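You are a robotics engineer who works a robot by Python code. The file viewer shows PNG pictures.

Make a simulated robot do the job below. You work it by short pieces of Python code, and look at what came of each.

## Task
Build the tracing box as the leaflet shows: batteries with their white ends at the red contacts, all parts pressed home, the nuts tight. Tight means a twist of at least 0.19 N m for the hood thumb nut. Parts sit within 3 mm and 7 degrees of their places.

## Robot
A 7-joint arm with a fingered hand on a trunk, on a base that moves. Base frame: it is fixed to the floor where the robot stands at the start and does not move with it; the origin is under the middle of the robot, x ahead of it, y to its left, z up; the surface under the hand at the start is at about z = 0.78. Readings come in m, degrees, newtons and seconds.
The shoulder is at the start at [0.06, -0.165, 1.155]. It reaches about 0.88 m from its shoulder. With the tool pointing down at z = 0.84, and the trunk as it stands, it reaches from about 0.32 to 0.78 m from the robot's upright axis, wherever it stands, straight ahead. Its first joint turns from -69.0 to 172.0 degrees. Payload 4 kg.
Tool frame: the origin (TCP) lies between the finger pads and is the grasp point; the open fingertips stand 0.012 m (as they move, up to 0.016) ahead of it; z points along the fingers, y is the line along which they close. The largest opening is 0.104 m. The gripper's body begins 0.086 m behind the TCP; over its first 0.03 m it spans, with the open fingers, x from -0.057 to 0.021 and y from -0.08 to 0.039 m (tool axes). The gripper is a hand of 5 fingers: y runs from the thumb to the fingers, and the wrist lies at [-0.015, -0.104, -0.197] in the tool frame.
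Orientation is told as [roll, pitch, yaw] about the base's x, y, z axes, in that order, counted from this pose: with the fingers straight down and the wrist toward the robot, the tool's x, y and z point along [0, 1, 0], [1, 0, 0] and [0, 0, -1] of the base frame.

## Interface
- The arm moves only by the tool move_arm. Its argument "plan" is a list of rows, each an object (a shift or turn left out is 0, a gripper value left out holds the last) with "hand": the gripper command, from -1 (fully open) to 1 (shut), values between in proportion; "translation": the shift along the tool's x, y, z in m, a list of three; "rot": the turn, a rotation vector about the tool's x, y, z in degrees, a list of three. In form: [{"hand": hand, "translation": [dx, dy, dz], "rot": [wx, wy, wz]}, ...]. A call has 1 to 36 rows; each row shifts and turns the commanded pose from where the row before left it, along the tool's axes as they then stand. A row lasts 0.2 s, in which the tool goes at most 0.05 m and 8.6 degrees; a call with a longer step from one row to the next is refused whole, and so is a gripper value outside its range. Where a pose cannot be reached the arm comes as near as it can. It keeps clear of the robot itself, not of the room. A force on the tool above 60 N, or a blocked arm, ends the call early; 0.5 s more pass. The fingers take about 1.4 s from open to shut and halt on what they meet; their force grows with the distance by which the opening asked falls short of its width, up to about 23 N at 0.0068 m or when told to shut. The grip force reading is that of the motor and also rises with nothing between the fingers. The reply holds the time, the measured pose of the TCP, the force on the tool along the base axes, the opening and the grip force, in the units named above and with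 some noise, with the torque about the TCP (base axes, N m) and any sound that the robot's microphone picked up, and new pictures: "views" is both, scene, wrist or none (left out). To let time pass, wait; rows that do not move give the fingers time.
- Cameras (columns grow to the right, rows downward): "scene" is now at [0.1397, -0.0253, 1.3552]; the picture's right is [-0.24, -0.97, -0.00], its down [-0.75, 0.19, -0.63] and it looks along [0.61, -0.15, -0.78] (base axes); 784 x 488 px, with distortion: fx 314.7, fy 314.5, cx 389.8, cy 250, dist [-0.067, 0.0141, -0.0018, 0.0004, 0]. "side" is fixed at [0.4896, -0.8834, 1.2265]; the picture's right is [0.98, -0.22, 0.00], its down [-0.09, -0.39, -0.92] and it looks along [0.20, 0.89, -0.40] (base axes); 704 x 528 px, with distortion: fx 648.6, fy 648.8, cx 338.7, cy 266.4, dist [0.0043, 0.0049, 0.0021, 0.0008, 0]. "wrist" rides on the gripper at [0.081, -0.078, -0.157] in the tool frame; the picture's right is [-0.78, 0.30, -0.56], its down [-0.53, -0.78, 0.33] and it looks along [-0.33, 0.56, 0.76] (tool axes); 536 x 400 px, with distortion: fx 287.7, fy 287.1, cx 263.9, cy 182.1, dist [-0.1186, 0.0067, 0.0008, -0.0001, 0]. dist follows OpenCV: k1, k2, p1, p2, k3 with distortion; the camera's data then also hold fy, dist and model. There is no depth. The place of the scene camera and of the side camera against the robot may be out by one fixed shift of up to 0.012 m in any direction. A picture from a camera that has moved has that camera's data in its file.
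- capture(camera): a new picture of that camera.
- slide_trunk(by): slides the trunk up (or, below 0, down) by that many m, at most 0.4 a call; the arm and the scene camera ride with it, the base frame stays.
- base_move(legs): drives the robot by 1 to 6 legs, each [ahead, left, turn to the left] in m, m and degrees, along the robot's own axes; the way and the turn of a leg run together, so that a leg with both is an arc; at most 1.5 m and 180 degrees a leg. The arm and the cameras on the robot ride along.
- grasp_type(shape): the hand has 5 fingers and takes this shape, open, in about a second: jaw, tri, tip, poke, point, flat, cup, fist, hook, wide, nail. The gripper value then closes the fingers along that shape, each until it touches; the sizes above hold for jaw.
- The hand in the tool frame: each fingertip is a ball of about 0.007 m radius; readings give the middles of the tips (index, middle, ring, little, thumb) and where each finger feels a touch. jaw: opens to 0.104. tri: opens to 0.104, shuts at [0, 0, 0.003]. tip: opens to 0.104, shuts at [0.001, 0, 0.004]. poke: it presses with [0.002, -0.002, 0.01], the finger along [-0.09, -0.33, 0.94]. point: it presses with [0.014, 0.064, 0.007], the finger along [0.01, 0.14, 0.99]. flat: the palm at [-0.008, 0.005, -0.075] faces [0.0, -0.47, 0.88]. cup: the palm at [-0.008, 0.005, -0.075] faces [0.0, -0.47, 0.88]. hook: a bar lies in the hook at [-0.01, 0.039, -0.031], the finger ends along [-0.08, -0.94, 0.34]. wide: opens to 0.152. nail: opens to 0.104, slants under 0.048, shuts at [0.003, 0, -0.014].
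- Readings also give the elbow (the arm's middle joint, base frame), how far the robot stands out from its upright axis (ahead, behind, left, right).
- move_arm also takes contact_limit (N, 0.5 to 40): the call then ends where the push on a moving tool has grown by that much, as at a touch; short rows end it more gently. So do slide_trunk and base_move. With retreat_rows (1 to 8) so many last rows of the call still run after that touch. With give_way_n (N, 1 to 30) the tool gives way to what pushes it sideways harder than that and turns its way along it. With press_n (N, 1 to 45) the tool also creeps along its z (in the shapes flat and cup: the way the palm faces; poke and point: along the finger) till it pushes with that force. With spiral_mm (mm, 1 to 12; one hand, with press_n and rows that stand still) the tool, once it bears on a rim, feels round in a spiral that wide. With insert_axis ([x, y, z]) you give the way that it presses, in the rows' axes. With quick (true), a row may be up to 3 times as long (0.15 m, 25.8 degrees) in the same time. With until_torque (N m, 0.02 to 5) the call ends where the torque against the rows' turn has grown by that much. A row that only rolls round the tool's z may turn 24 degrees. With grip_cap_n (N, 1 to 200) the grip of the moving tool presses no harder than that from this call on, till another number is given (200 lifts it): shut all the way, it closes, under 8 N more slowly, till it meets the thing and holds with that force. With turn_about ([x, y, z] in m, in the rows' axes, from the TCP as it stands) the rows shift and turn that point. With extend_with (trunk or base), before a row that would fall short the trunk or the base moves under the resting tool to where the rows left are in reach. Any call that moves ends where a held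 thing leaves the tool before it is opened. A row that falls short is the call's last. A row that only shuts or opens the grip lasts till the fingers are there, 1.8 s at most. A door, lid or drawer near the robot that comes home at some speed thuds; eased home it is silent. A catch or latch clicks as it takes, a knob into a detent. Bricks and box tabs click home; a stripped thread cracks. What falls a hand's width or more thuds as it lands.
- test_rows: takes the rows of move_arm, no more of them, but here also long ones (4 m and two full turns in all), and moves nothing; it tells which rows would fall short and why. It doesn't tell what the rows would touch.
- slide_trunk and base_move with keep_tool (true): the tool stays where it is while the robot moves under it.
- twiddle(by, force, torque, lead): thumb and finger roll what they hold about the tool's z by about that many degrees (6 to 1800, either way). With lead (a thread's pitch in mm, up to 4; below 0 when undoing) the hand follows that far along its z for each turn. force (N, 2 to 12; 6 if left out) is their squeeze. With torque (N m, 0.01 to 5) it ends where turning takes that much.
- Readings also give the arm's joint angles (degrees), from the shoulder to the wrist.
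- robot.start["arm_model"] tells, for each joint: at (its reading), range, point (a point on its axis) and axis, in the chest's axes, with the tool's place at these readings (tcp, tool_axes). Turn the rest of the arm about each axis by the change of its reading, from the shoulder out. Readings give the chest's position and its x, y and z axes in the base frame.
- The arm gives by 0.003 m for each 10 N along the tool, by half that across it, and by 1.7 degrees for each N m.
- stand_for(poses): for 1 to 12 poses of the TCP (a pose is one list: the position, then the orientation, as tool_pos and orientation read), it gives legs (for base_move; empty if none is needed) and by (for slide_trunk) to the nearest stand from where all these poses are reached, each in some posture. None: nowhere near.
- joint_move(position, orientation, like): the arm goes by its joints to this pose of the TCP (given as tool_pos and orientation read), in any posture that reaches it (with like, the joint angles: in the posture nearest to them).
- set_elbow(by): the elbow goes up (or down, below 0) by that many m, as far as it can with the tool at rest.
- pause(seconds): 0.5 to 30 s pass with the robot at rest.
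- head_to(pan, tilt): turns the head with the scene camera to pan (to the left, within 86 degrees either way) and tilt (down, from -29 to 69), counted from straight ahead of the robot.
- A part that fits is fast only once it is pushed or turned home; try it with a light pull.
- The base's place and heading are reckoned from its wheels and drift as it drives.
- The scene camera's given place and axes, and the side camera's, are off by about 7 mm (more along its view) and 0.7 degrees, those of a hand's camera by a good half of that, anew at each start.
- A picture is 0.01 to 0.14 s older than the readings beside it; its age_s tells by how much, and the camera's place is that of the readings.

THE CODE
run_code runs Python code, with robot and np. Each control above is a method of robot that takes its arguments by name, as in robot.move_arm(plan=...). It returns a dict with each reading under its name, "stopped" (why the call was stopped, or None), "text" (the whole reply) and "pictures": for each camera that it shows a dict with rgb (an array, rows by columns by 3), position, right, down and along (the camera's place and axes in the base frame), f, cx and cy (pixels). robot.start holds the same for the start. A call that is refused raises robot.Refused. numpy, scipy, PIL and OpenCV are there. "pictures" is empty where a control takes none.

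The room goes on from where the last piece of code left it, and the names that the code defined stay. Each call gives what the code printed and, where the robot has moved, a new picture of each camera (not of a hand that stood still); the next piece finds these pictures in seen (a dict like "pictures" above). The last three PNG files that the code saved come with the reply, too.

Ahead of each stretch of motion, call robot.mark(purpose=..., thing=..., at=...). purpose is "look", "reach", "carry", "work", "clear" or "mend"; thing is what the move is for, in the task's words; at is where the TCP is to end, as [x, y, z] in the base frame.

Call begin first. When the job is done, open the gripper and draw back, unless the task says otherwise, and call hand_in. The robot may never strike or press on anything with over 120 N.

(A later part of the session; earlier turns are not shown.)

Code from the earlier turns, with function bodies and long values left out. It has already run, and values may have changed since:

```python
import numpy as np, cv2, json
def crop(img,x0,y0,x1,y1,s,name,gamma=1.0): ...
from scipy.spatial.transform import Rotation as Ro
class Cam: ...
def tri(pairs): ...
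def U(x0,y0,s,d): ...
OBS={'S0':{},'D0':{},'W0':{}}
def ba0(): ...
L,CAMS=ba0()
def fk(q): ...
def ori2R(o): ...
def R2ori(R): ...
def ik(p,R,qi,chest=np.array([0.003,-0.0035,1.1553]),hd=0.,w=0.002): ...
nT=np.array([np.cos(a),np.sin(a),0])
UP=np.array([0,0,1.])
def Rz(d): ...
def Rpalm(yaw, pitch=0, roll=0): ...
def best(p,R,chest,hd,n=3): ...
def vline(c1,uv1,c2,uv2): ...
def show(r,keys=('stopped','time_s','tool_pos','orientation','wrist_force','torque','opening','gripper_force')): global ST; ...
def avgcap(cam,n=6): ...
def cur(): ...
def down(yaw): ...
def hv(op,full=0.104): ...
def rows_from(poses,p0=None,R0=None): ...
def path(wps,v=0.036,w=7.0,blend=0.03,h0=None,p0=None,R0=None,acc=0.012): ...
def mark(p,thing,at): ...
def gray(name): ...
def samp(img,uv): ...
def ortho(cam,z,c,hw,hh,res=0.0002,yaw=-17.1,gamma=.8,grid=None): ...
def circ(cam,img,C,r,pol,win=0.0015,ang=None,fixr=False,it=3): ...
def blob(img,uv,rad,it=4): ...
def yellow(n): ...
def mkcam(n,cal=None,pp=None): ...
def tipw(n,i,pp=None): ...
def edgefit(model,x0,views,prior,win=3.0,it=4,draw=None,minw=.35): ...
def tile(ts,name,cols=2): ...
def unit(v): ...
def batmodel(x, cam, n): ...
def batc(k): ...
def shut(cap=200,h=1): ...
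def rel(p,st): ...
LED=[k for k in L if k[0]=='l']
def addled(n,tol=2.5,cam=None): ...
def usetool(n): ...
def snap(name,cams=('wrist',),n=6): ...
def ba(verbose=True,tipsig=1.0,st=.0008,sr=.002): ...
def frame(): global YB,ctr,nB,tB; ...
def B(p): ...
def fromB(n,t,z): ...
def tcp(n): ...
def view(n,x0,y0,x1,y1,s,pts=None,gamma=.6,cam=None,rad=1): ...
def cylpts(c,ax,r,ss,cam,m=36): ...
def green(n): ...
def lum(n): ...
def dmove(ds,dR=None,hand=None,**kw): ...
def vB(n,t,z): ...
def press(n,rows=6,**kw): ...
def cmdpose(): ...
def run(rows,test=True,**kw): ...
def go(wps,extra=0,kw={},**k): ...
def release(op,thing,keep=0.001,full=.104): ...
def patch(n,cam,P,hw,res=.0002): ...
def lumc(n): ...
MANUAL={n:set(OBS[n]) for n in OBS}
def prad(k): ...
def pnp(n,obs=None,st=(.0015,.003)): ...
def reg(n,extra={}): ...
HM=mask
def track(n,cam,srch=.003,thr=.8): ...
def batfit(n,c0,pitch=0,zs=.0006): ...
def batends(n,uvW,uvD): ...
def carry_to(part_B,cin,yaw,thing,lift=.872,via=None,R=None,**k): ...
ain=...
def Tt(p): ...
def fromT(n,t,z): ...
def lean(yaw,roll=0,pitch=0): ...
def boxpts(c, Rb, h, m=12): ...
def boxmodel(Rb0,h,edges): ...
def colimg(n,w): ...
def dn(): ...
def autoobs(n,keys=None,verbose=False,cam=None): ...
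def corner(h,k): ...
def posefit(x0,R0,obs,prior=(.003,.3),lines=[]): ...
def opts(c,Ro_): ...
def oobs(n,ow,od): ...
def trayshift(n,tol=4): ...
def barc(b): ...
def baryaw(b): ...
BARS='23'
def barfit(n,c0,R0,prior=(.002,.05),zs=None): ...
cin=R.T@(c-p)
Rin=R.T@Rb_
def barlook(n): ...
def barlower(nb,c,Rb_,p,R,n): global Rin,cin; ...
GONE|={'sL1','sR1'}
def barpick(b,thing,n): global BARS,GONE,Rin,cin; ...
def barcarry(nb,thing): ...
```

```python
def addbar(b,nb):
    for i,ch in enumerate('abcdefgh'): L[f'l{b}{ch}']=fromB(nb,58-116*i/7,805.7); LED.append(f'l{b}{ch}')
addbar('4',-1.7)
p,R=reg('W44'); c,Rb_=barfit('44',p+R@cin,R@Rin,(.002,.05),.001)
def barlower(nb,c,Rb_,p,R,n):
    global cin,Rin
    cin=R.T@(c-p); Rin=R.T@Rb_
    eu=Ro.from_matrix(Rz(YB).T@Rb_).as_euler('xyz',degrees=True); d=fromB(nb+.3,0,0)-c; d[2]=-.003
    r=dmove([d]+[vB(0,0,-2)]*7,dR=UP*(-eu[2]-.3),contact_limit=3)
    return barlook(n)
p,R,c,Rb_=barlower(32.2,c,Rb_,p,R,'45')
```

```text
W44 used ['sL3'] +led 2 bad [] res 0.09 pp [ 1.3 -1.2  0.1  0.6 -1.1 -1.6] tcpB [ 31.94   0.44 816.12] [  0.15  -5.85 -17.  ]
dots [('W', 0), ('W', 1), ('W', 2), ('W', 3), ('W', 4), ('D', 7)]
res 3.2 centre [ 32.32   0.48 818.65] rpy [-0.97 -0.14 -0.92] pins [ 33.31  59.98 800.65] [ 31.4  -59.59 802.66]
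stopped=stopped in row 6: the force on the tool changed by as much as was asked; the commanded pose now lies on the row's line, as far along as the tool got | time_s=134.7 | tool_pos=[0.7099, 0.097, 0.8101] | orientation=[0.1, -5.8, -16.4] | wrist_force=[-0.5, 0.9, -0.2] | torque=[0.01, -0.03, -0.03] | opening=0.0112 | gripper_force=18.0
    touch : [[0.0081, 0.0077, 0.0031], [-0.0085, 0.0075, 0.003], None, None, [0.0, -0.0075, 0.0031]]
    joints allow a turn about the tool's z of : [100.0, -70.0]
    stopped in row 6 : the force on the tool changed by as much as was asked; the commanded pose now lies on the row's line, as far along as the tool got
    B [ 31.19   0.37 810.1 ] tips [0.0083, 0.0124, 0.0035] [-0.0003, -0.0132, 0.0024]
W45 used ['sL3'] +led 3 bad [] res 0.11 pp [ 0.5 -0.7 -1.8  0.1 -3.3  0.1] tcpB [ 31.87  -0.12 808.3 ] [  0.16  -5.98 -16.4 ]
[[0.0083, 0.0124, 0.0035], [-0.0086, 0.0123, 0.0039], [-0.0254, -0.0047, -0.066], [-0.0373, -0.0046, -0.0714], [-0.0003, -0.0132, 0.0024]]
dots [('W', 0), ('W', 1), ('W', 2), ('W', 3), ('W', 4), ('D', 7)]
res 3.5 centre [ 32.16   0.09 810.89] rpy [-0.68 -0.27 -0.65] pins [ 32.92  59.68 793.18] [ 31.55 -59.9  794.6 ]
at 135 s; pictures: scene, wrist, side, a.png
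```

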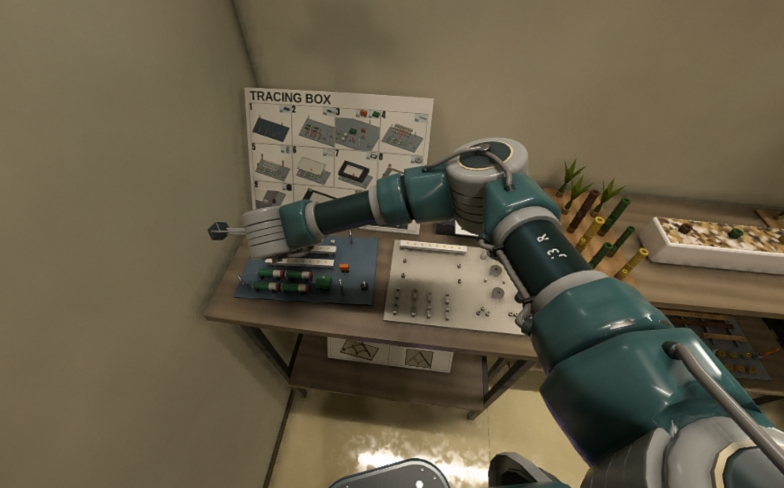

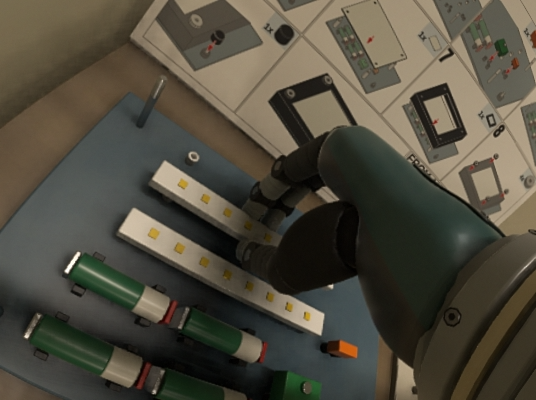

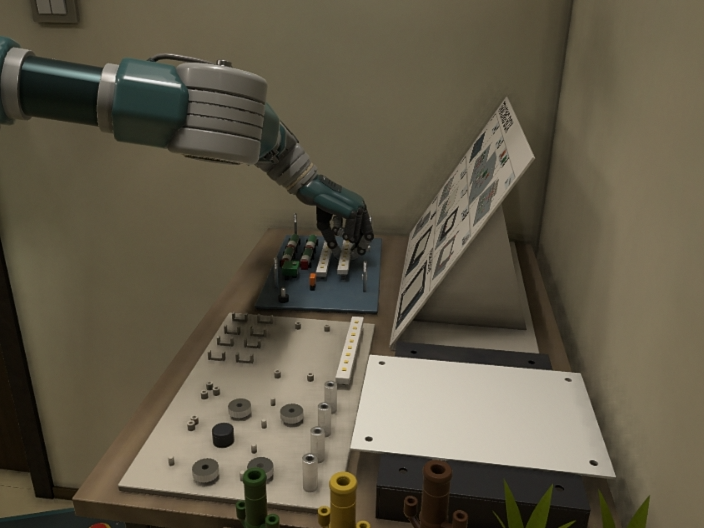

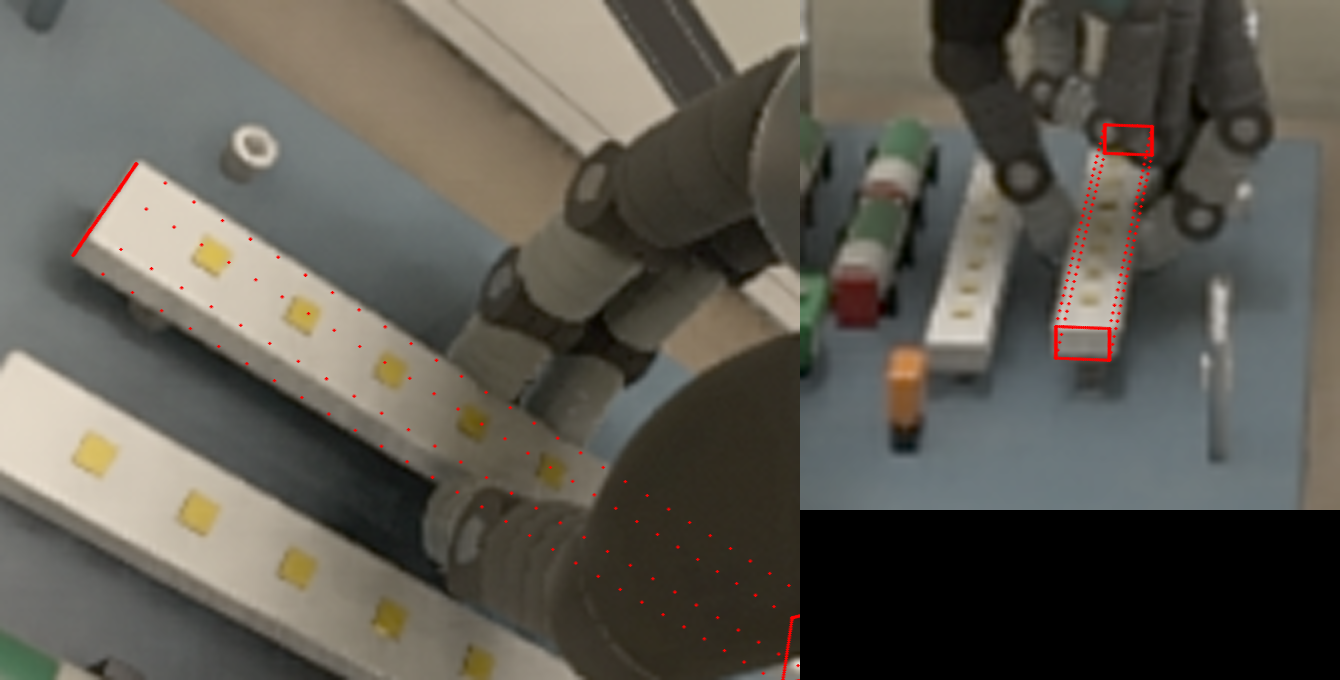

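```python
def autoobs(n,keys=None,verbose=False,cam=None):
    cam=cam or mkcam(n); G=gray(n); Y=yellow(n); o={}
    for k in keys or []:
        uv=cam.proj(L[k])[0]
        if (L[k]-cam.t)@cam.R[:,2]<.05 or not(7<uv[0]<G.shape[1]-8 and 7<uv[1]<G.shape[0]-8): continue
        px=cam.K[0,0]/np.linalg.norm(L[k]-cam.t); u=blob(Y,uv,max(3.2,px*.0048),6)
        if not np.isfinite(u).all(): continue
        ring=u+px*.0042*np.c_[np.cos(np.arange(12)*.5236),np.sin(np.arange(12)*.5236)]; gr=samp(G,ring); yc=samp(Y,u[None])[0]
        if yc>1.9*np.median(samp(Y,ring)) and yc>25 and gr.min()>.65*np.median(gr) and np.median(gr)>55: o[k]=u
    return o
mark('work','second LED bar',cur()[0]-[0,0,.006]); r=press(22,8,grip_cap_n=200,insert_axis=dn())
p,R,c,Rb_=barlook('46')
if 'snap' in str(r.get('heard')):
    GONE|={'sL2','sR2'}; addbar('5',32.2)
    release(.0185,'second LED bar',keep=0)
    barpick('3','third LED bar','47')
    barcarry(66.15,'third LED bar'); p,R,c,Rb_=barlook('48')
```

```text
stopped=None | time_s=136.6 | tool_pos=[0.7094, 0.096, 0.8013] | orientation=[0.4, -6.2, -16.3] | wrist_force=[-4.8, -1.1, 21.5] | torque=[0.02, 0.09, 0.02] | opening=0.0114 | gripper_force=22.8
    mean force : [-3.01, -0.01, 14.81]
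    touch : [[0.009, 0.0084, 0.0031], [-0.0104, 0.0084, 0.0036], None, None, [-0.0004, -0.0088, 0.0029]]
    joints allow a turn about the tool's z of : [90.0, -70.0]
    heard : snap
    B [ 31.01  -0.73 801.3 ] tips [0.0083, 0.0124, 0.0035] [-0.0003, -0.0132, 0.0024]
W46 used ['dBL', 'sL3'] +led 5 bad [] res 0.06 pp [ 1.3  0.8 -0.6  1.3 -3.7  1.7] tcpB [ 31.98   0.42 800.7 ] [  0.53  -6.38 -16.22]
[[0.0083, 0.0124, 0.0035], [-0.0098, 0.0118, 0.0033], [-0.0254, -0.0047, -0.066], [-0.0373, -0.0046, -0.0714], [-0.0003, -0.0132, 0.0024]]
dots [('W', 0), ('W', 1), ('W', 2), ('W', 3), ('W', 4), ('D', 6), ('D', 7)]
res 19.6 centre [ 32.24  -0.26 805.36] rpy [-0.68 -0.67 -0.61] pins [ 33.08  59.33 787.65] [ 31.8  -60.26 789.07]
stopped=None | time_s=137.9 | tool_pos=[0.7106, 0.0961, 0.8039] | orientation=[0.1, -5.8, -16.3] | wrist_force=[0.8, 0.8, 3.4] | torque=[0.0, 0.15, -0.03] | opening=0.0163 | gripper_force=0.1
    touch : [None, None, None, None, [0.0013, -0.0192, -0.0018]]
    joints allow a turn about the tool's z of : [90.0, -70.0]
    B [ 32.12  -0.28 803.9 ] q [81.0, 10.9, -105.7, 86.3, -141.8, 79.8, -74.7] elbow [0.5016, -0.1759, 1.0907]
    tips [0.0079, 0.0138, 0.0037] [0.0002, -0.0147, 0.0032]
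stopped=None | time_s=141.2 | tool_pos=[0.6515, -0.1891, 0.8049] | orientation=[0.0, -5.8, -20.9] | wrist_force=[0.4, -0.1, 0.3] | torque=[-0.01, -0.02, -0.03] | opening=0.0228 | gripper_force=0.1
    joints allow a turn about the tool's z of : [300.0, -60.0]
    B [  60.18 -290.19  804.9 ] q [83.1, 56.7, -110.8, 114.3, -151.9, 68.7, -79.7] elbow [0.3704, -0.4008, 1.1186]
[ 0.6507 -0.1892  0.8038] [[0.008, 0.0171, 0.0041], [-0.0083, 0.0182, 0.0038], [-0.0253, -0.0071, -0.056], [-0.0355, -0.0079, -0.0613], [-0.0002, -0.0185, 0.0029]]
stopped=None | time_s=142.5 | tool_pos=[0.6512, -0.1888, 0.8048] | orientation=[0.0, -5.8, -20.9] | wrist_force=[-1.0, 0.3, -0.3] | torque=[-0.03, -0.03, -0.01] | opening=0.0127 | gripper_force=17.9
    mean force : [-0.04, -0.04, 0.03]
    touch : [[0.0083, 0.0089, 0.003], [-0.0085, 0.0079, 0.0031], None, None, [0.0004, -0.008, 0.0028]]
    joints allow a turn about the tool's z of : [300.0, -60.0]
   tips [0.0082, 0.0127, 0.0045] [0.0001, -0.0127, 0.0028]
[[0.0082, 0.0127, 0.0045], [-0.009, 0.0122, 0.0046], [-0.0256, -0.0078, -0.0598], [-0.0371, -0.0067, -0.066], [0.0001, -0.0127, 0.0028]]
W47 used ['dBL', 'hBL'] +led 0 bad [] res 0.07 pp [-0.5 -0.1 -0.5 -0.3  0.1 -0.1] tcpB [  59.35 -290.2   804.33] [ -0.02  -5.8  -20.9 ]
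dots [('W', 0), ('W', 1), ('W', 2), ('W', 3), ('W', 4)]
res 3.3 centre [  59.52 -291.24  806.47] rpy [-0.47 -0.   -4.07] pins [  63.76 -231.73  788.99] [  55.27 -351.02  789.96]
[-1.026   0.451  -2.1055]
stopped=None | time_s=145.9 | tool_pos=[0.7429, 0.0876, 0.8194] | orientation=[0.2, -6.4, -17.0] | wrist_force=[-0.4, -0.7, 0.0] | torque=[-0.01, -0.01, 0.01] | opening=0.0124 | gripper_force=18.0
    touch : [[0.0079, 0.0084, 0.003], [-0.0084, 0.0064, 0.0026], None, None, [0.0009, -0.0073, 0.0033]]
    joints allow a turn about the tool's z of : [80.0, -60.0]
    B [ 65.49   1.17 819.4 ] q [82.0, 10.7, -104.3, 81.1, -140.5, 77.3, -78.9] elbow [0.5026, -0.1743, 1.0986]
W48 used [] +led 11 bad [] res 0.15 pp [ 1.2 -0.5 -2.9 -7.2  3.3 -1.2] tcpB [ 66.78   1.06 816.49] [ -0.25  -6.34 -17.02]
[[0.0082, 0.0127, 0.0045], [-0.0078, 0.0124, 0.0033], [-0.025, -0.004, -0.0657], [-0.0371, -0.0054, -0.0702], [0.0001, -0.0127, 0.0028]]
dots [('W', 0), ('W', 1), ('W', 2), ('W', 3), ('W', 4)]
res 1.3 centre [ 67.16   0.31 818.16] rpy [-1.94 -0.58 -1.71] pins [ 69.12  59.47 799.15] [ 65.52 -60.   803.19]
at 146 s; pictures: scene, wrist, side, a.png
```

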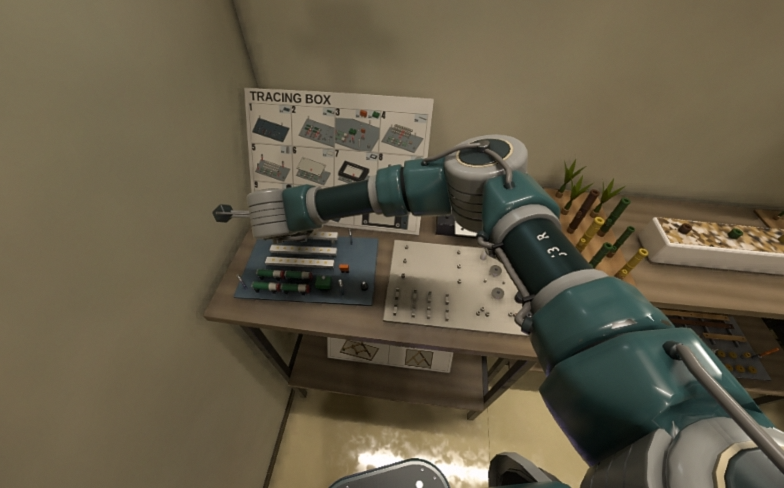

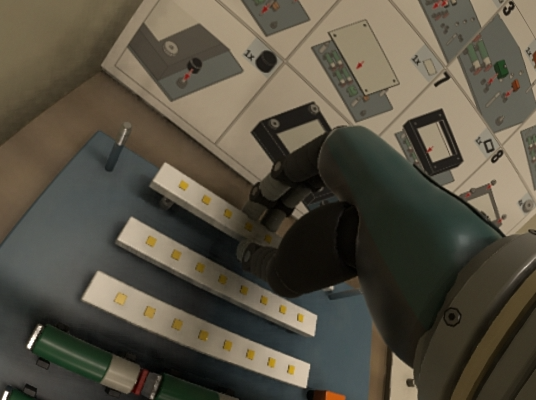

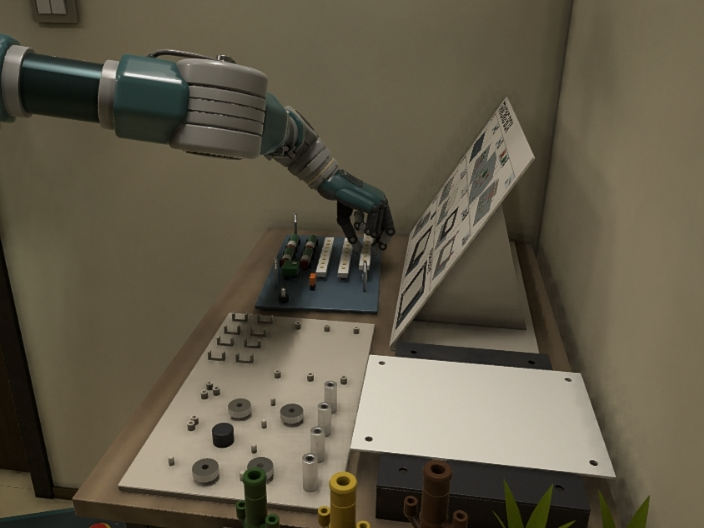

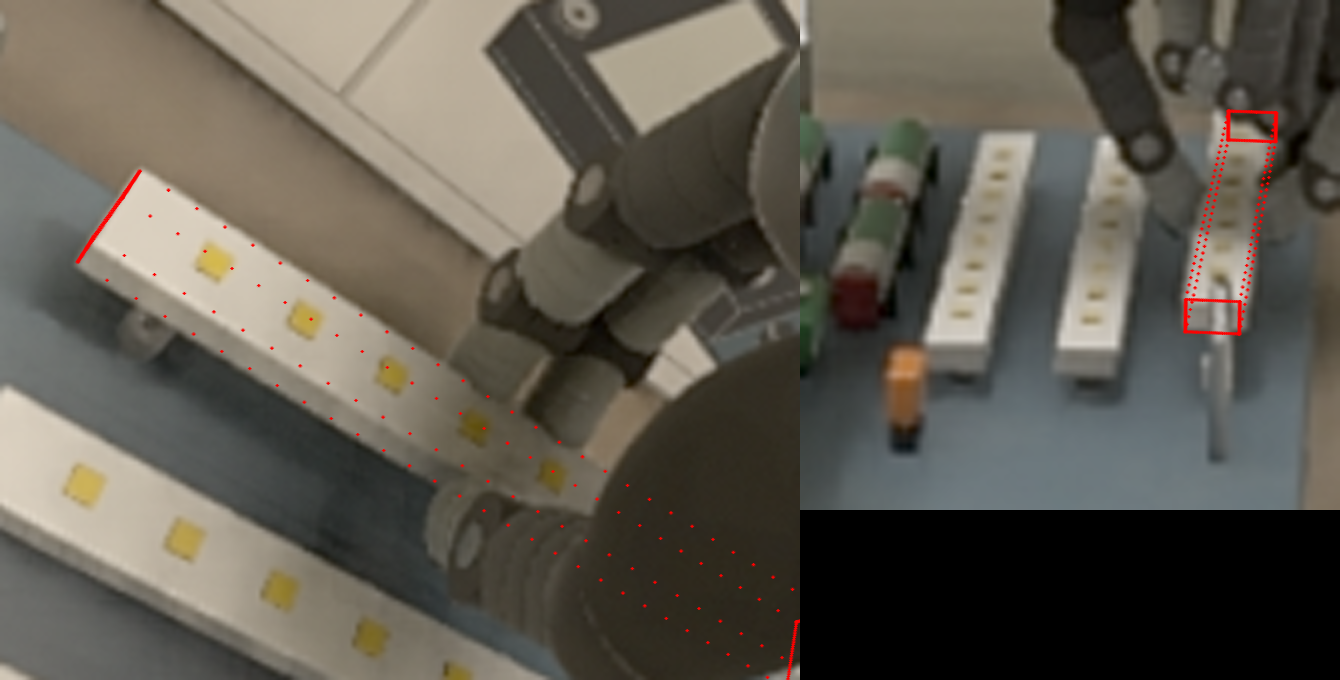

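```python
tile([view('W48',90,105,150,185,8),view('W44',120,70,180,150,8)],'b.png')
K45=[k for k in LED if k[1] in '45']
cam=mkcam('D48'); Y=yellow('D48'); OBS['D48']={}
for k in K45:
    if k[1]=='5' and k[2] in 'abc': continue
    OBS['D48'][k]=blob(Y,cam.proj(L[k])[0],2.2,6)
for n in ['W44','W45','W46']:
    OBS[n].update({k:v for k,v in autoobs(n,[k for k in K45 if k[1]=='4']).items() if not HM[int(v[1]),int(v[0])]}); OBS[n].pop('dBL',None)
for n in ['W36','W37','W38','W43','W47','W40','W41']: OBS.pop(n,None); MANUAL.pop(n,None)
ba()
for k in K45: print(k,B(L[k]),[n for n in OBS if k in OBS[n]])
```

```text
wrist [ 3.7501  0.8072 -1.3252 -0.0907 -0.1793 -3.5594] sd [0.5161 0.4591 0.4947 1.7679 1.7827 1.3113]
S0 53 0.21 {'dcFR': 0.8} 
D0 81 0.08 {'tFR': 1.0, 'GBR': 0.8} 
W0 55 0.1 {'cBR': 0.8, 'xtrFL': 0.7} [ 0.1 -0.1 -0.3  0.1 -0.6 -0.4]
W2 33 0.19 {'xtrBL': 0.8} [ 0.8  0.2  0.5  0.9 -1.3 -2.4]
W1 54 0.12 {'cFR': 0.9} [ 0.3  0.  -0.4 -0.4  1.5 -2.2]
W3 20 0.15 {'xtrFL': 1.0} [-0.6 -1.1 -0.7 -0.7  1.1  0.6]
W5 19 0.08 {} [-0.1  0.6  0.9  0.9 -0.4 -0.6]
W6 10 0.06 {} [ 0.1  0.5 -0.1  0.5 -0.5  0.3]
W8 30 0.08 {} [-0.3  0.  -0.   2.2  1.9  3.3]
W10 11 0.1 {} [-0.1 -0.9  0.5  0.  -0.8 -0.2]
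W11 8 0.1 {} [ 0.1 -1.   0.1 -0.1  0.1  0.5]
W12 11 0.07 {} [-1.   0.8  0.6 -0.6 -0.1  0.3]
W13 9 0.08 {} [-0.1 -0.  -0.1 -1.2  1.   0.1]
W15 16 0.07 {} [-0.3  0.2 -0.1 -0.8 -0.1  1. ]
W18 20 0.06 {} [ 1.4  0.2  0.6 -0.6  0.1  0.9]
W19 30 0.06 {} [-1.   0.6 -0.1 -0.2 -0.7  1.6]
W24 5 0.09 {} [-0.3  0.2 -0.4  0.1 -0.1  0.1]
W30 5 0.11 {} [-0.3  0.2 -0.   1.1 -0.5 -1.5]
W33 6 0.09 {} [-0.2  0.2 -0.7 -1.2  0.1  1. ]
W39 4 0.04 {} [-0.8  0.3 -0.3 -0.1 -0.1 -0.1]
W42 4 0.06 {} [ 0.5 -0.7 -0.7  0.1  0.7 -1.2]
W44 9 0.04 {} [ 0.6 -1.   1.2  0.1 -0.1  0.4]
W45 9 0.09 {} [-0.1 -0.5 -0.6 -0.1 -0.2  0.2]
W46 6 0.04 {} [ 0.7  0.9  0.4  0.3 -0.2 -0.7]
W48 10 0.07 {} [ 0.7  0.2 -0.3 -0.1 -0.  -0.3]
D48 12 0.12 {'l4d': 3.5} 
{'W1': [[-0.6, 1.5]], 'W2': [[-0.1, -0.4], [1.5, -0.5]], 'D1': [[-0.5, 0.5], [-0.2, 0.9]], 'D2': [[-0.9, -0.4], [0.3, -1.1]], 'W3': [[0.7, -1.4]]}
l4a [ -1.41  57.79 805.49] ['W44', 'W45', 'W46', 'D48']
l4b [ -1.95  41.4  806.69] ['W44', 'W45', 'W46', 'W48', 'D48']
l4c [ -2.06  24.84 806.68] ['W44', 'W45', 'W46', 'D48']
l4d [ -2.25   8.5  807.33] ['W44', 'W45', 'W48', 'D48']
l4e [ -1.96  -8.76 806.22] ['W44', 'W45', 'W48', 'D48']
l4f [ -2.   -25.13 806.63] ['W44', 'W45', 'W48', 'D48']
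l4g [ -1.99 -41.65 806.64] ['W44', 'W45', 'W46', 'W48', 'D48']
l4h [ -2.08 -58.2  806.67] ['W44', 'W45', 'W46', 'W48', 'D48']
l5a [ 32.38  57.94 805.7 ] []
l5b [ 32.37  41.37 805.7 ] ['W48']
l5c [ 32.37  24.8  805.7 ] []
l5d [ 32.36   8.23 805.7 ] ['D48']
l5e [ 32.68  -8.93 805.98] ['W48', 'D48']
l5f [ 32.74 -25.75 805.72] ['W48', 'D48']
l5g [ 32.56 -41.72 806.56] ['W48', 'D48']
l5h [ 32.53 -58.28 806.55] ['W48', 'D48']
at 146 s; pictures: b.png
```

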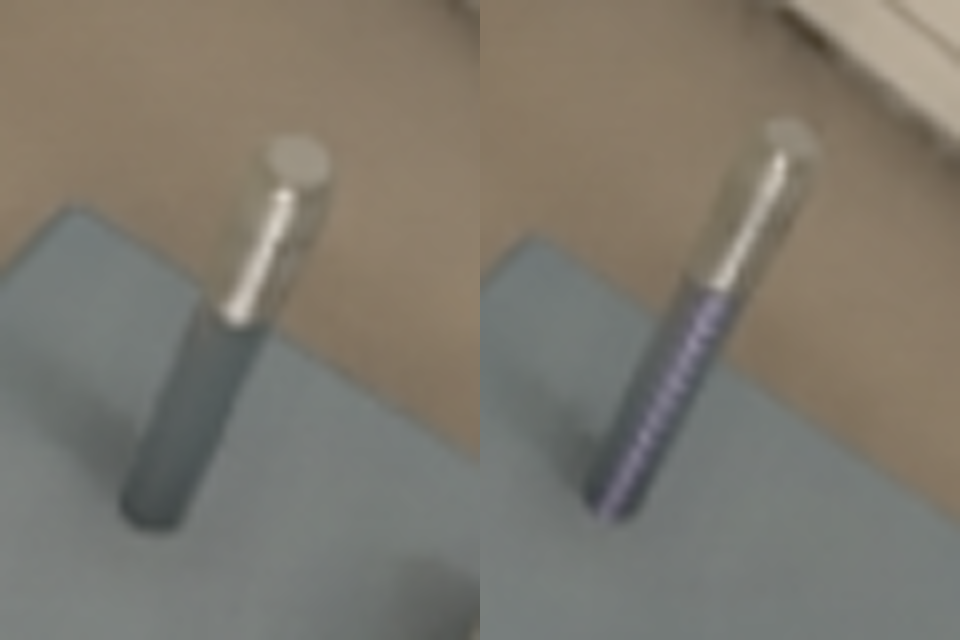

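```python
OBS.pop('D48')
for b,nb in(('4',-2.0),('5',32.4)):
    for i,ch in enumerate('abcdefgh'): L[f'l{b}{ch}']=fromB(nb,58-116.2*i/7,806.6)
print(B(L['tBL']),B(L['sL3']),B(L['sR3']))
OBS['W44'].update(U(120,70,8,dict(tBL=(308,138)))); MANUAL['W44']={'tBL'}
p,R=reg('W48',U(90,105,8,dict(tBL=(297,160),bBL=(152,507)))); c,Rb_=barfit('48',p+R@cin,R@Rin,(.002,.01),.0007)
p,R,c,Rb_=barlower(66.15,c,Rb_,p,R,'49')
```

```text
[ 67.58 101.76 838.05] [ 66.08  59.82 796.34] [ 66.18 -59.65 796.17]
W48 used ['bBL'] +led 11 bad ['tBL'] res 0.08 pp [ 0.7  0.1 -0.7 -0.4  1.1 -0.4] tcpB [ 66.3    1.35 818.65] [  0.16  -6.34 -17.02]
dots [('W', 0), ('W', 1), ('W', 2), ('W', 3), ('W', 4)]
res 1.6 centre [ 66.57   0.82 820.49] rpy [-0.51 -0.55 -1.01] pins [ 67.8   60.45 802.97] [ 65.67 -59.12 804.02]
stopped=stopped in row 6: the force on the tool changed by as much as was asked; the commanded pose now lies on the row's line, as far along as the tool got | time_s=147.7 | tool_pos=[0.7429, 0.0869, 0.8099] | orientation=[0.1, -6.2, -16.2] | wrist_force=[-0.8, -1.1, -0.1] | torque=[-0.01, 0.03, 0.0] | opening=0.0124 | gripper_force=18.1
    touch : [[0.0083, 0.0076, 0.0028], [-0.0077, 0.0075, 0.0038], None, None, [0.0, -0.0077, 0.0034]]
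    joints allow a turn about the tool's z of : [80.0, -60.0]
    stopped in row 6 : the force on the tool changed by as much as was asked; the commanded pose now lies on the row's line, as far along as the tool got
    B [ 65.86   0.43 809.9 ] tips [0.0082, 0.0127, 0.0045] [0.0001, -0.0127, 0.0028]
W49 used ['tBL'] +led 9 bad [] res 0.13 pp [ 0.3 -0.4 -1.  -2.7  1.5 -2.2] tcpB [ 66.27   0.12 808.9 ] [ -0.07  -6.16 -16.31]
[[0.0082, 0.0127, 0.0045], [-0.0078, 0.0124, 0.0033], [-0.025, -0.004, -0.0657], [-0.0371, -0.0054, -0.0702], [0.0001, -0.0127, 0.0028]]
dots [('W', 0), ('W', 1), ('W', 2), ('W', 3), ('W', 4)]
res 2.3 centre [ 66.72  -0.68 810.57] rpy [-1.19 -0.38 -0.79] pins [ 67.67  58.75 792.33] [ 65.99 -60.82 794.82]
at 148 s; pictures: scene, wrist, side, a.png
```

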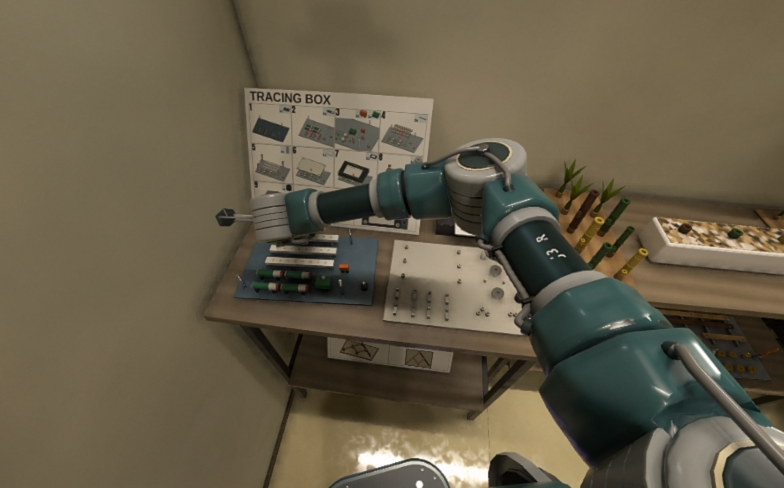

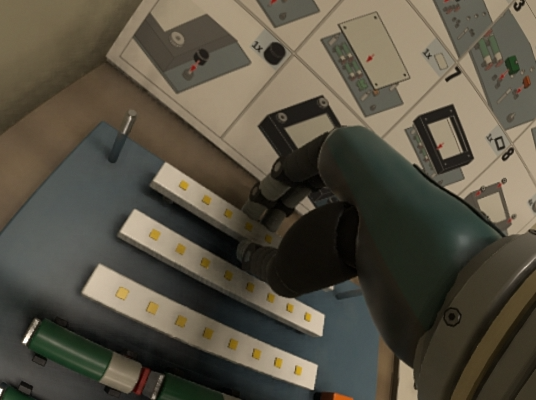

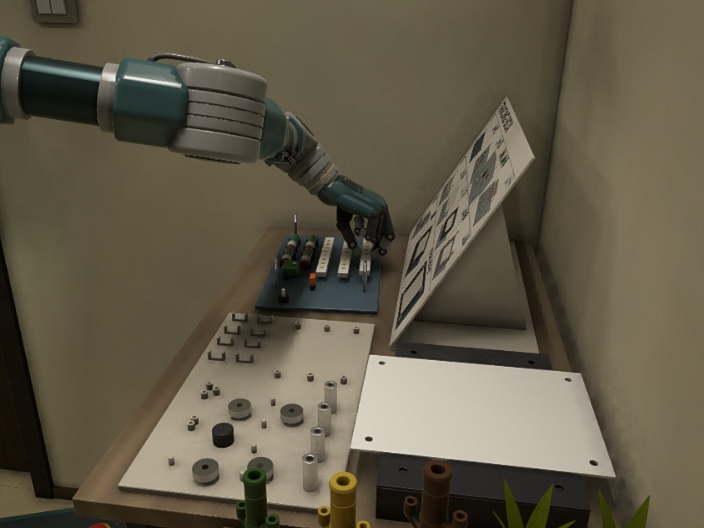

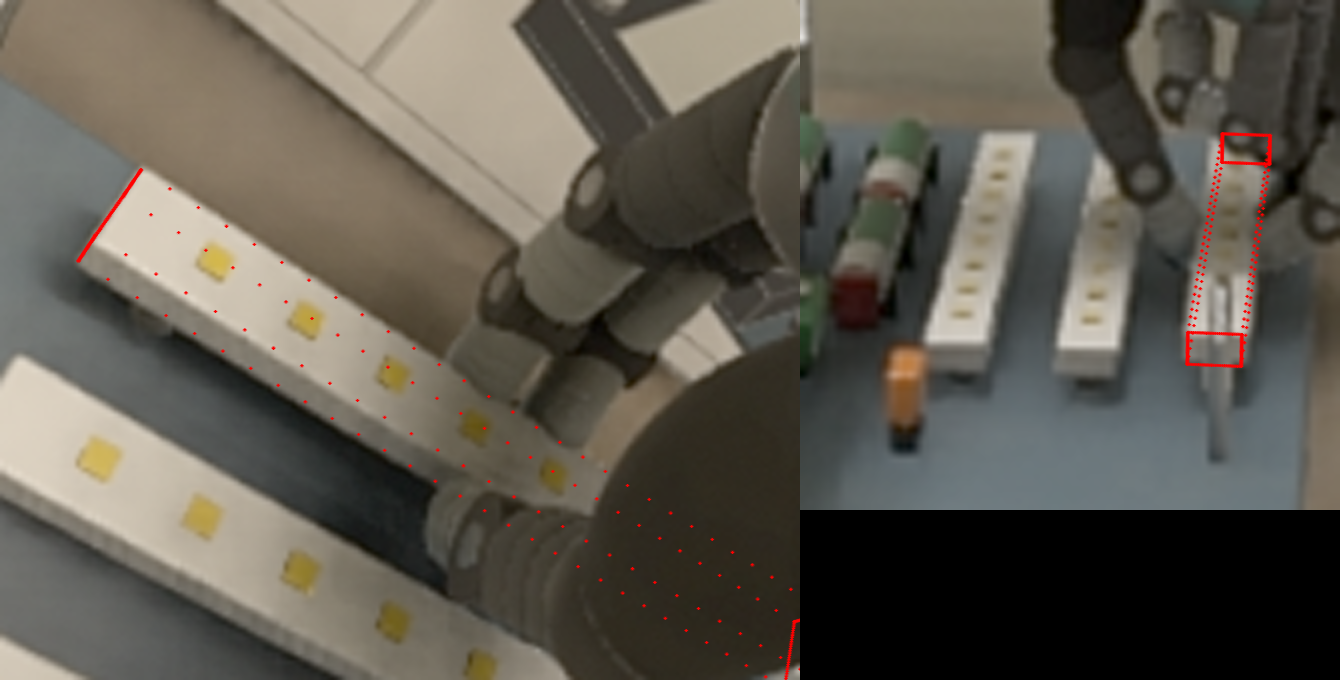

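```python
mark('work','third LED bar',cur()[0]-[0,0,.006]); r=press(22,8,grip_cap_n=200,insert_axis=dn())
p,R,c,Rb_=barlook('50')
if 'snap' in str(r.get('heard')):
    GONE|={'sL3','sR3'}; addbar('6',66.2)
    for i,ch in enumerate('abcdefgh'): L[f'l6{ch}']=fromB(66.2,58-116.2*i/7,806.5)
    release(.0185,'third LED bar',keep=0)
for k in ['sp1','sp2','sp3','sp4','dcFL','dcFR','dcBL','dcBR','dFL','dFR','dBL','dBR','hFL','hFR','hBL','hBR','hcFR','hcBR','hcBL']: print(k,Tt(L[k]))
cam=mkcam('D50')
tile([view('D50',295,370,350,500,8,np.vstack([cylpts(L['sp%d'%i],UP,.006,[0,-.033],cam) for i in(1,2,3,4)]),.8),view('W27',240,35,345,145,8,None,.8)],'b.png')
```

```text
stopped=None | time_s=149.6 | tool_pos=[0.744, 0.0878, 0.8014] | orientation=[0.4, -6.7, -16.3] | wrist_force=[-3.0, -2.5, 21.7] | torque=[0.03, 0.03, -0.04] | opening=0.0118 | gripper_force=22.7
    mean force : [-1.75, -1.09, 14.73]
    touch : [[0.0095, 0.0077, 0.0035], [-0.01, 0.0073, 0.0036], None, None, [0.0, -0.0092, 0.0033]]
    joints allow a turn about the tool's z of : [80.0, -60.0]
    heard : snap
    B [ 66.64   1.62 801.4 ] tips [0.009, 0.0114, 0.0033] [-0.0002, -0.0142, 0.0022]
W50 used ['tBL'] +led 7 bad [] res 0.12 pp [-0.1 -1.2  0.2 -1.9  1.4 -2.6] tcpB [ 66.91   0.49 801.58] [  0.27  -6.65 -16.43]
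[[0.009, 0.0114, 0.0033], [-0.0107, 0.0102, 0.003], [-0.025, -0.004, -0.0657], [-0.0371, -0.0054, -0.0702], [-0.0002, -0.0142, 0.0022]]
dots [('W', 0), ('W', 1), ('W', 2), ('W', 3), ('W', 4)]
res 1.6 centre [ 66.26  -0.74 805.4 ] rpy [-1.73 -0.88 -1.35] pins [ 67.95  58.49 786.61] [ 65.06 -61.02 790.21]
stopped=None | time_s=150.8 | tool_pos=[0.7449, 0.0861, 0.8026] | orientation=[0.3, -6.2, -16.2] | wrist_force=[1.4, -0.3, 3.6] | torque=[0.07, 0.15, -0.01] | opening=0.0199 | gripper_force=0.1
    touch : [None, None, None, None, [-0.0005, -0.0207, -0.0024]]
    joints allow a turn about the tool's z of : [80.0, -60.0]
    B [ 68.01   0.26 802.6 ] q [80.8, 10.7, -105.1, 80.1, -141.5, 75.3, -78.8] elbow [0.5024, -0.1739, 1.0918]
    tips [0.0099, 0.0143, 0.0025] [0.0004, -0.0154, 0.0019]
sp1 [668.87 -58.19 822.59]
sp2 [668.58 -97.89 822.45]
sp3 [ 668.4  -138.15  822.42]
sp4 [ 668.36 -177.95  822.36]
dcFL [704.13  10.34 821.53]
dcFR [ 703.49 -159.56  823.38]
dcBL [941.43   9.21 821.95]
dcBR [ 940.29 -159.43  823.47]
dFL [719.31  -6.35 822.35]
dFR [ 718.88 -142.15  822.54]
dBL [925.34  -6.56 822.03]
dBR [ 925.21 -142.7   822.24]
hFL [754.63  28.72 819.44]
hFR [ 753.71 -177.1   819.78]
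hBL [890.04  27.76 819.67]
hBR [ 889.84 -177.59  819.58]
hcFR [ 732.29 -197.52  817.97]
hcBR [ 911.18 -198.74  817.56]
hcBL [911.7   48.48 819.16]
at 151 s; pictures: scene, wrist, side, a.png, b.png
```

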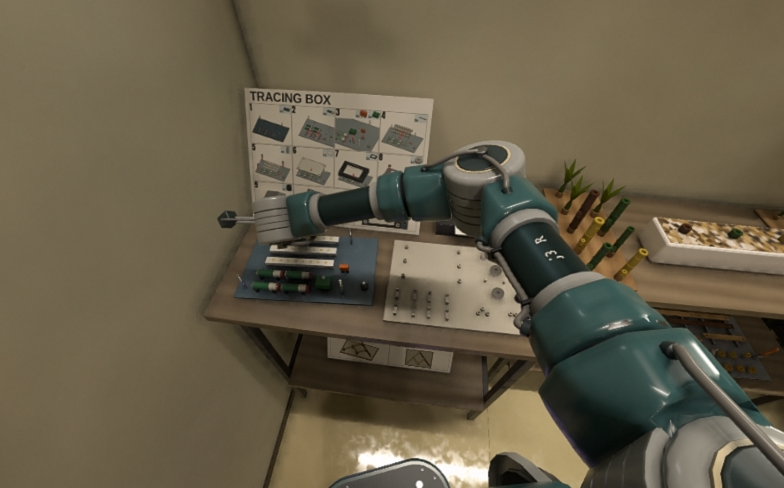

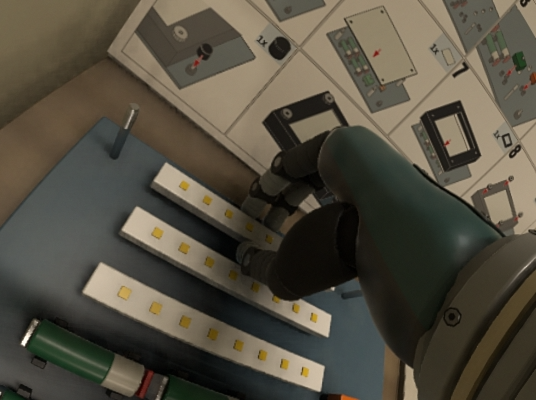

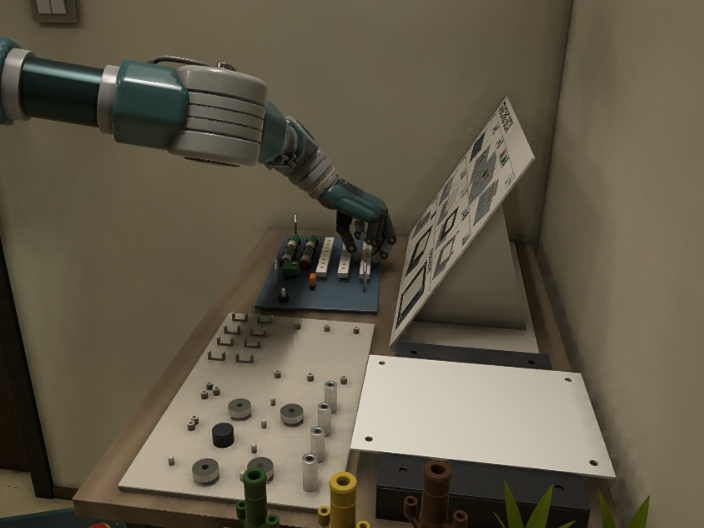

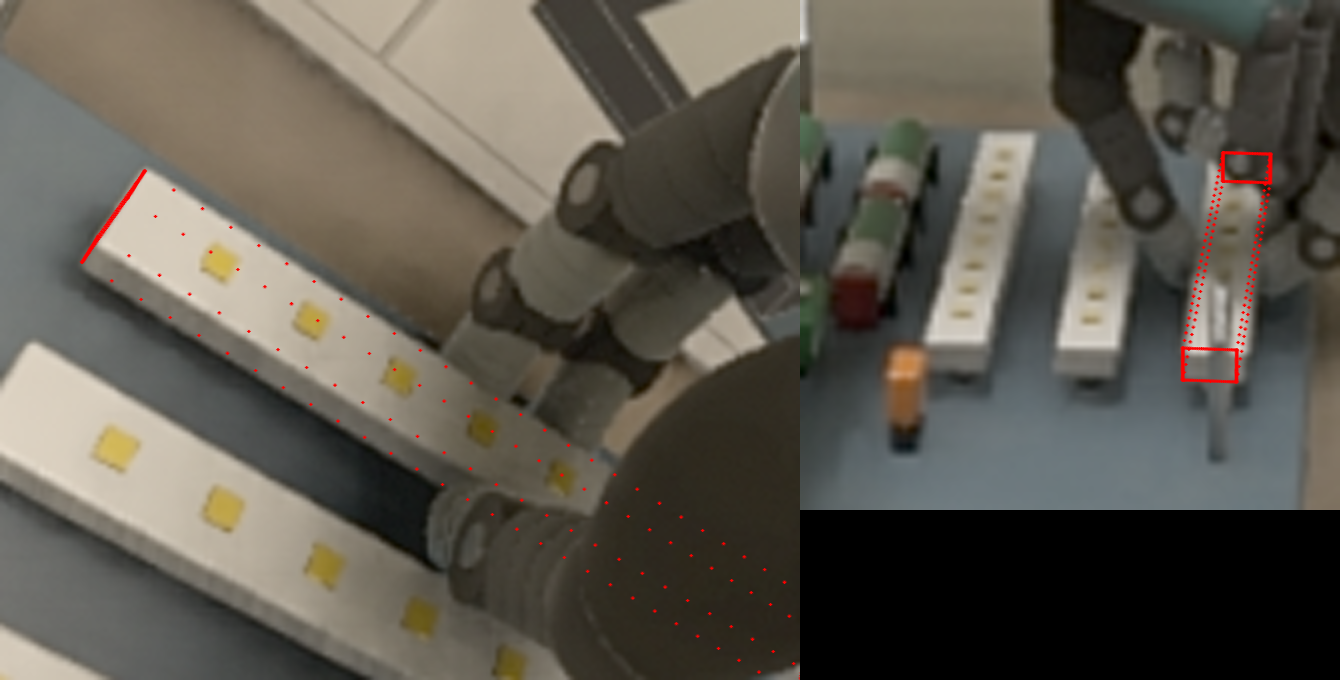

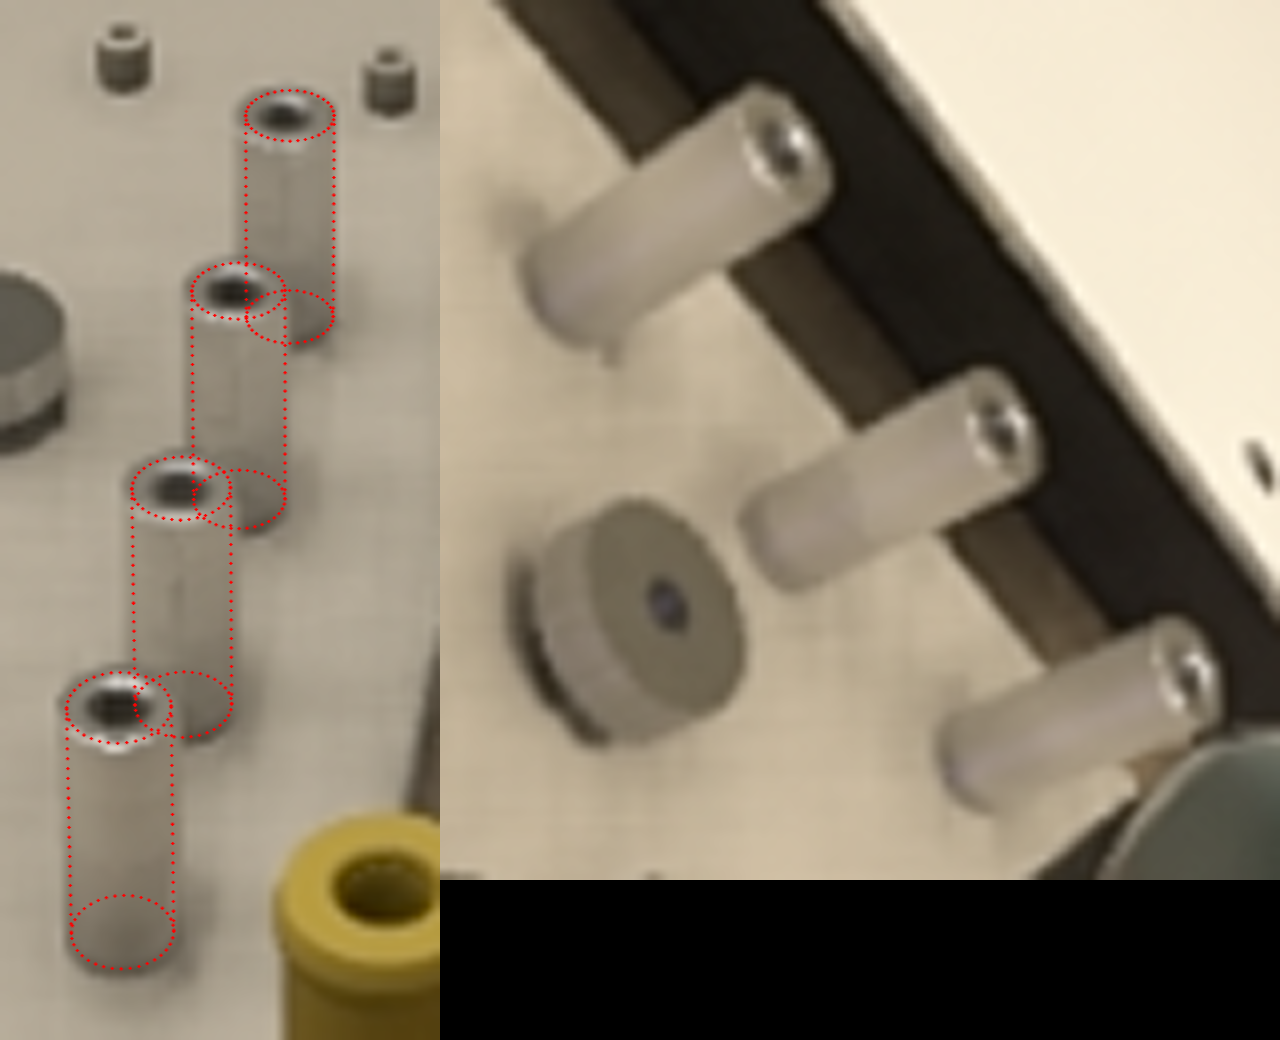

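```python
for i in '1234': L['sp'+i]=L['sp'+i]-nT*.0005
STUD={'FL':fromB(-67.5,102.6,838),'FR':fromB(-67.6,-102.8,838),'BL':fromB(67.8,102.2,838),'BR':fromB(67.8,-103.0,838)}
Rs=lean(-33,0,-5)
def sppick(i,n,lift=.875):
    global cin,ain
    top=L['sp'+i]; g=top+[0,0,-.006]-Rs@[0,.001,.0035]; p,R=cur(); mark('reach','spacer',g)
    r=go([(np.r_[p[:2],lift],R,hv(.0185)),(np.r_[g[:2],lift-.005],Rs,hv(.021)),(g,Rs,hv(.021))],extra=1,blend=.025); print(g,r['fingertips'])
    snap(n,('wrist','side')); p,R=reg('W'+n); print(R.T@(top-p)*1e3)
    tile([view('W'+n,200,180,310,290,7,cylpts(top,UP,.0061,[0,-.0335],mkcam('W'+n))),view('D'+n,290,360,365,500,5.5,cylpts(top,UP,.0061,[0,-.0335],mkcam('D'+n)))],'a.png')
sppick('1','51')
```

```text
stopped=None | time_s=154.8 | tool_pos=[0.6016, -0.2924, 0.8191] | orientation=[0.0, -5.0, -33.0] | wrist_force=[0.7, -1.2, 0.1] | torque=[0.02, 0.03, 0.01] | opening=0.0202 | gripper_force=0.1
    joints allow a turn about the tool's z of : [290.0, -50.0]
    B [  43.16 -403.7   819.1 ] q [83.1, 72.9, -109.5, 119.7, -150.8, 69.9, -80.2] elbow [0.2846, -0.4531, 1.1285]
[ 0.602  -0.2931  0.82  ] [[0.0083, 0.018, 0.0046], [-0.0096, 0.0163, 0.0042], [-0.0255, -0.0067, -0.0552], [-0.0363, -0.0086, -0.0623], [0.001, -0.0188, 0.0027]]
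W51 used ['dFL'] +led 0 bad [] res 0.01 pp [ 0.4  0.5 -0.1 -0.   0.   0.1] tcpB [  43.35 -403.09  819.05] [ -0.    -5.   -32.99]
[-1.0173  2.3478 -3.3475]
at 155 s; pictures: scene, wrist, side, a.png
```

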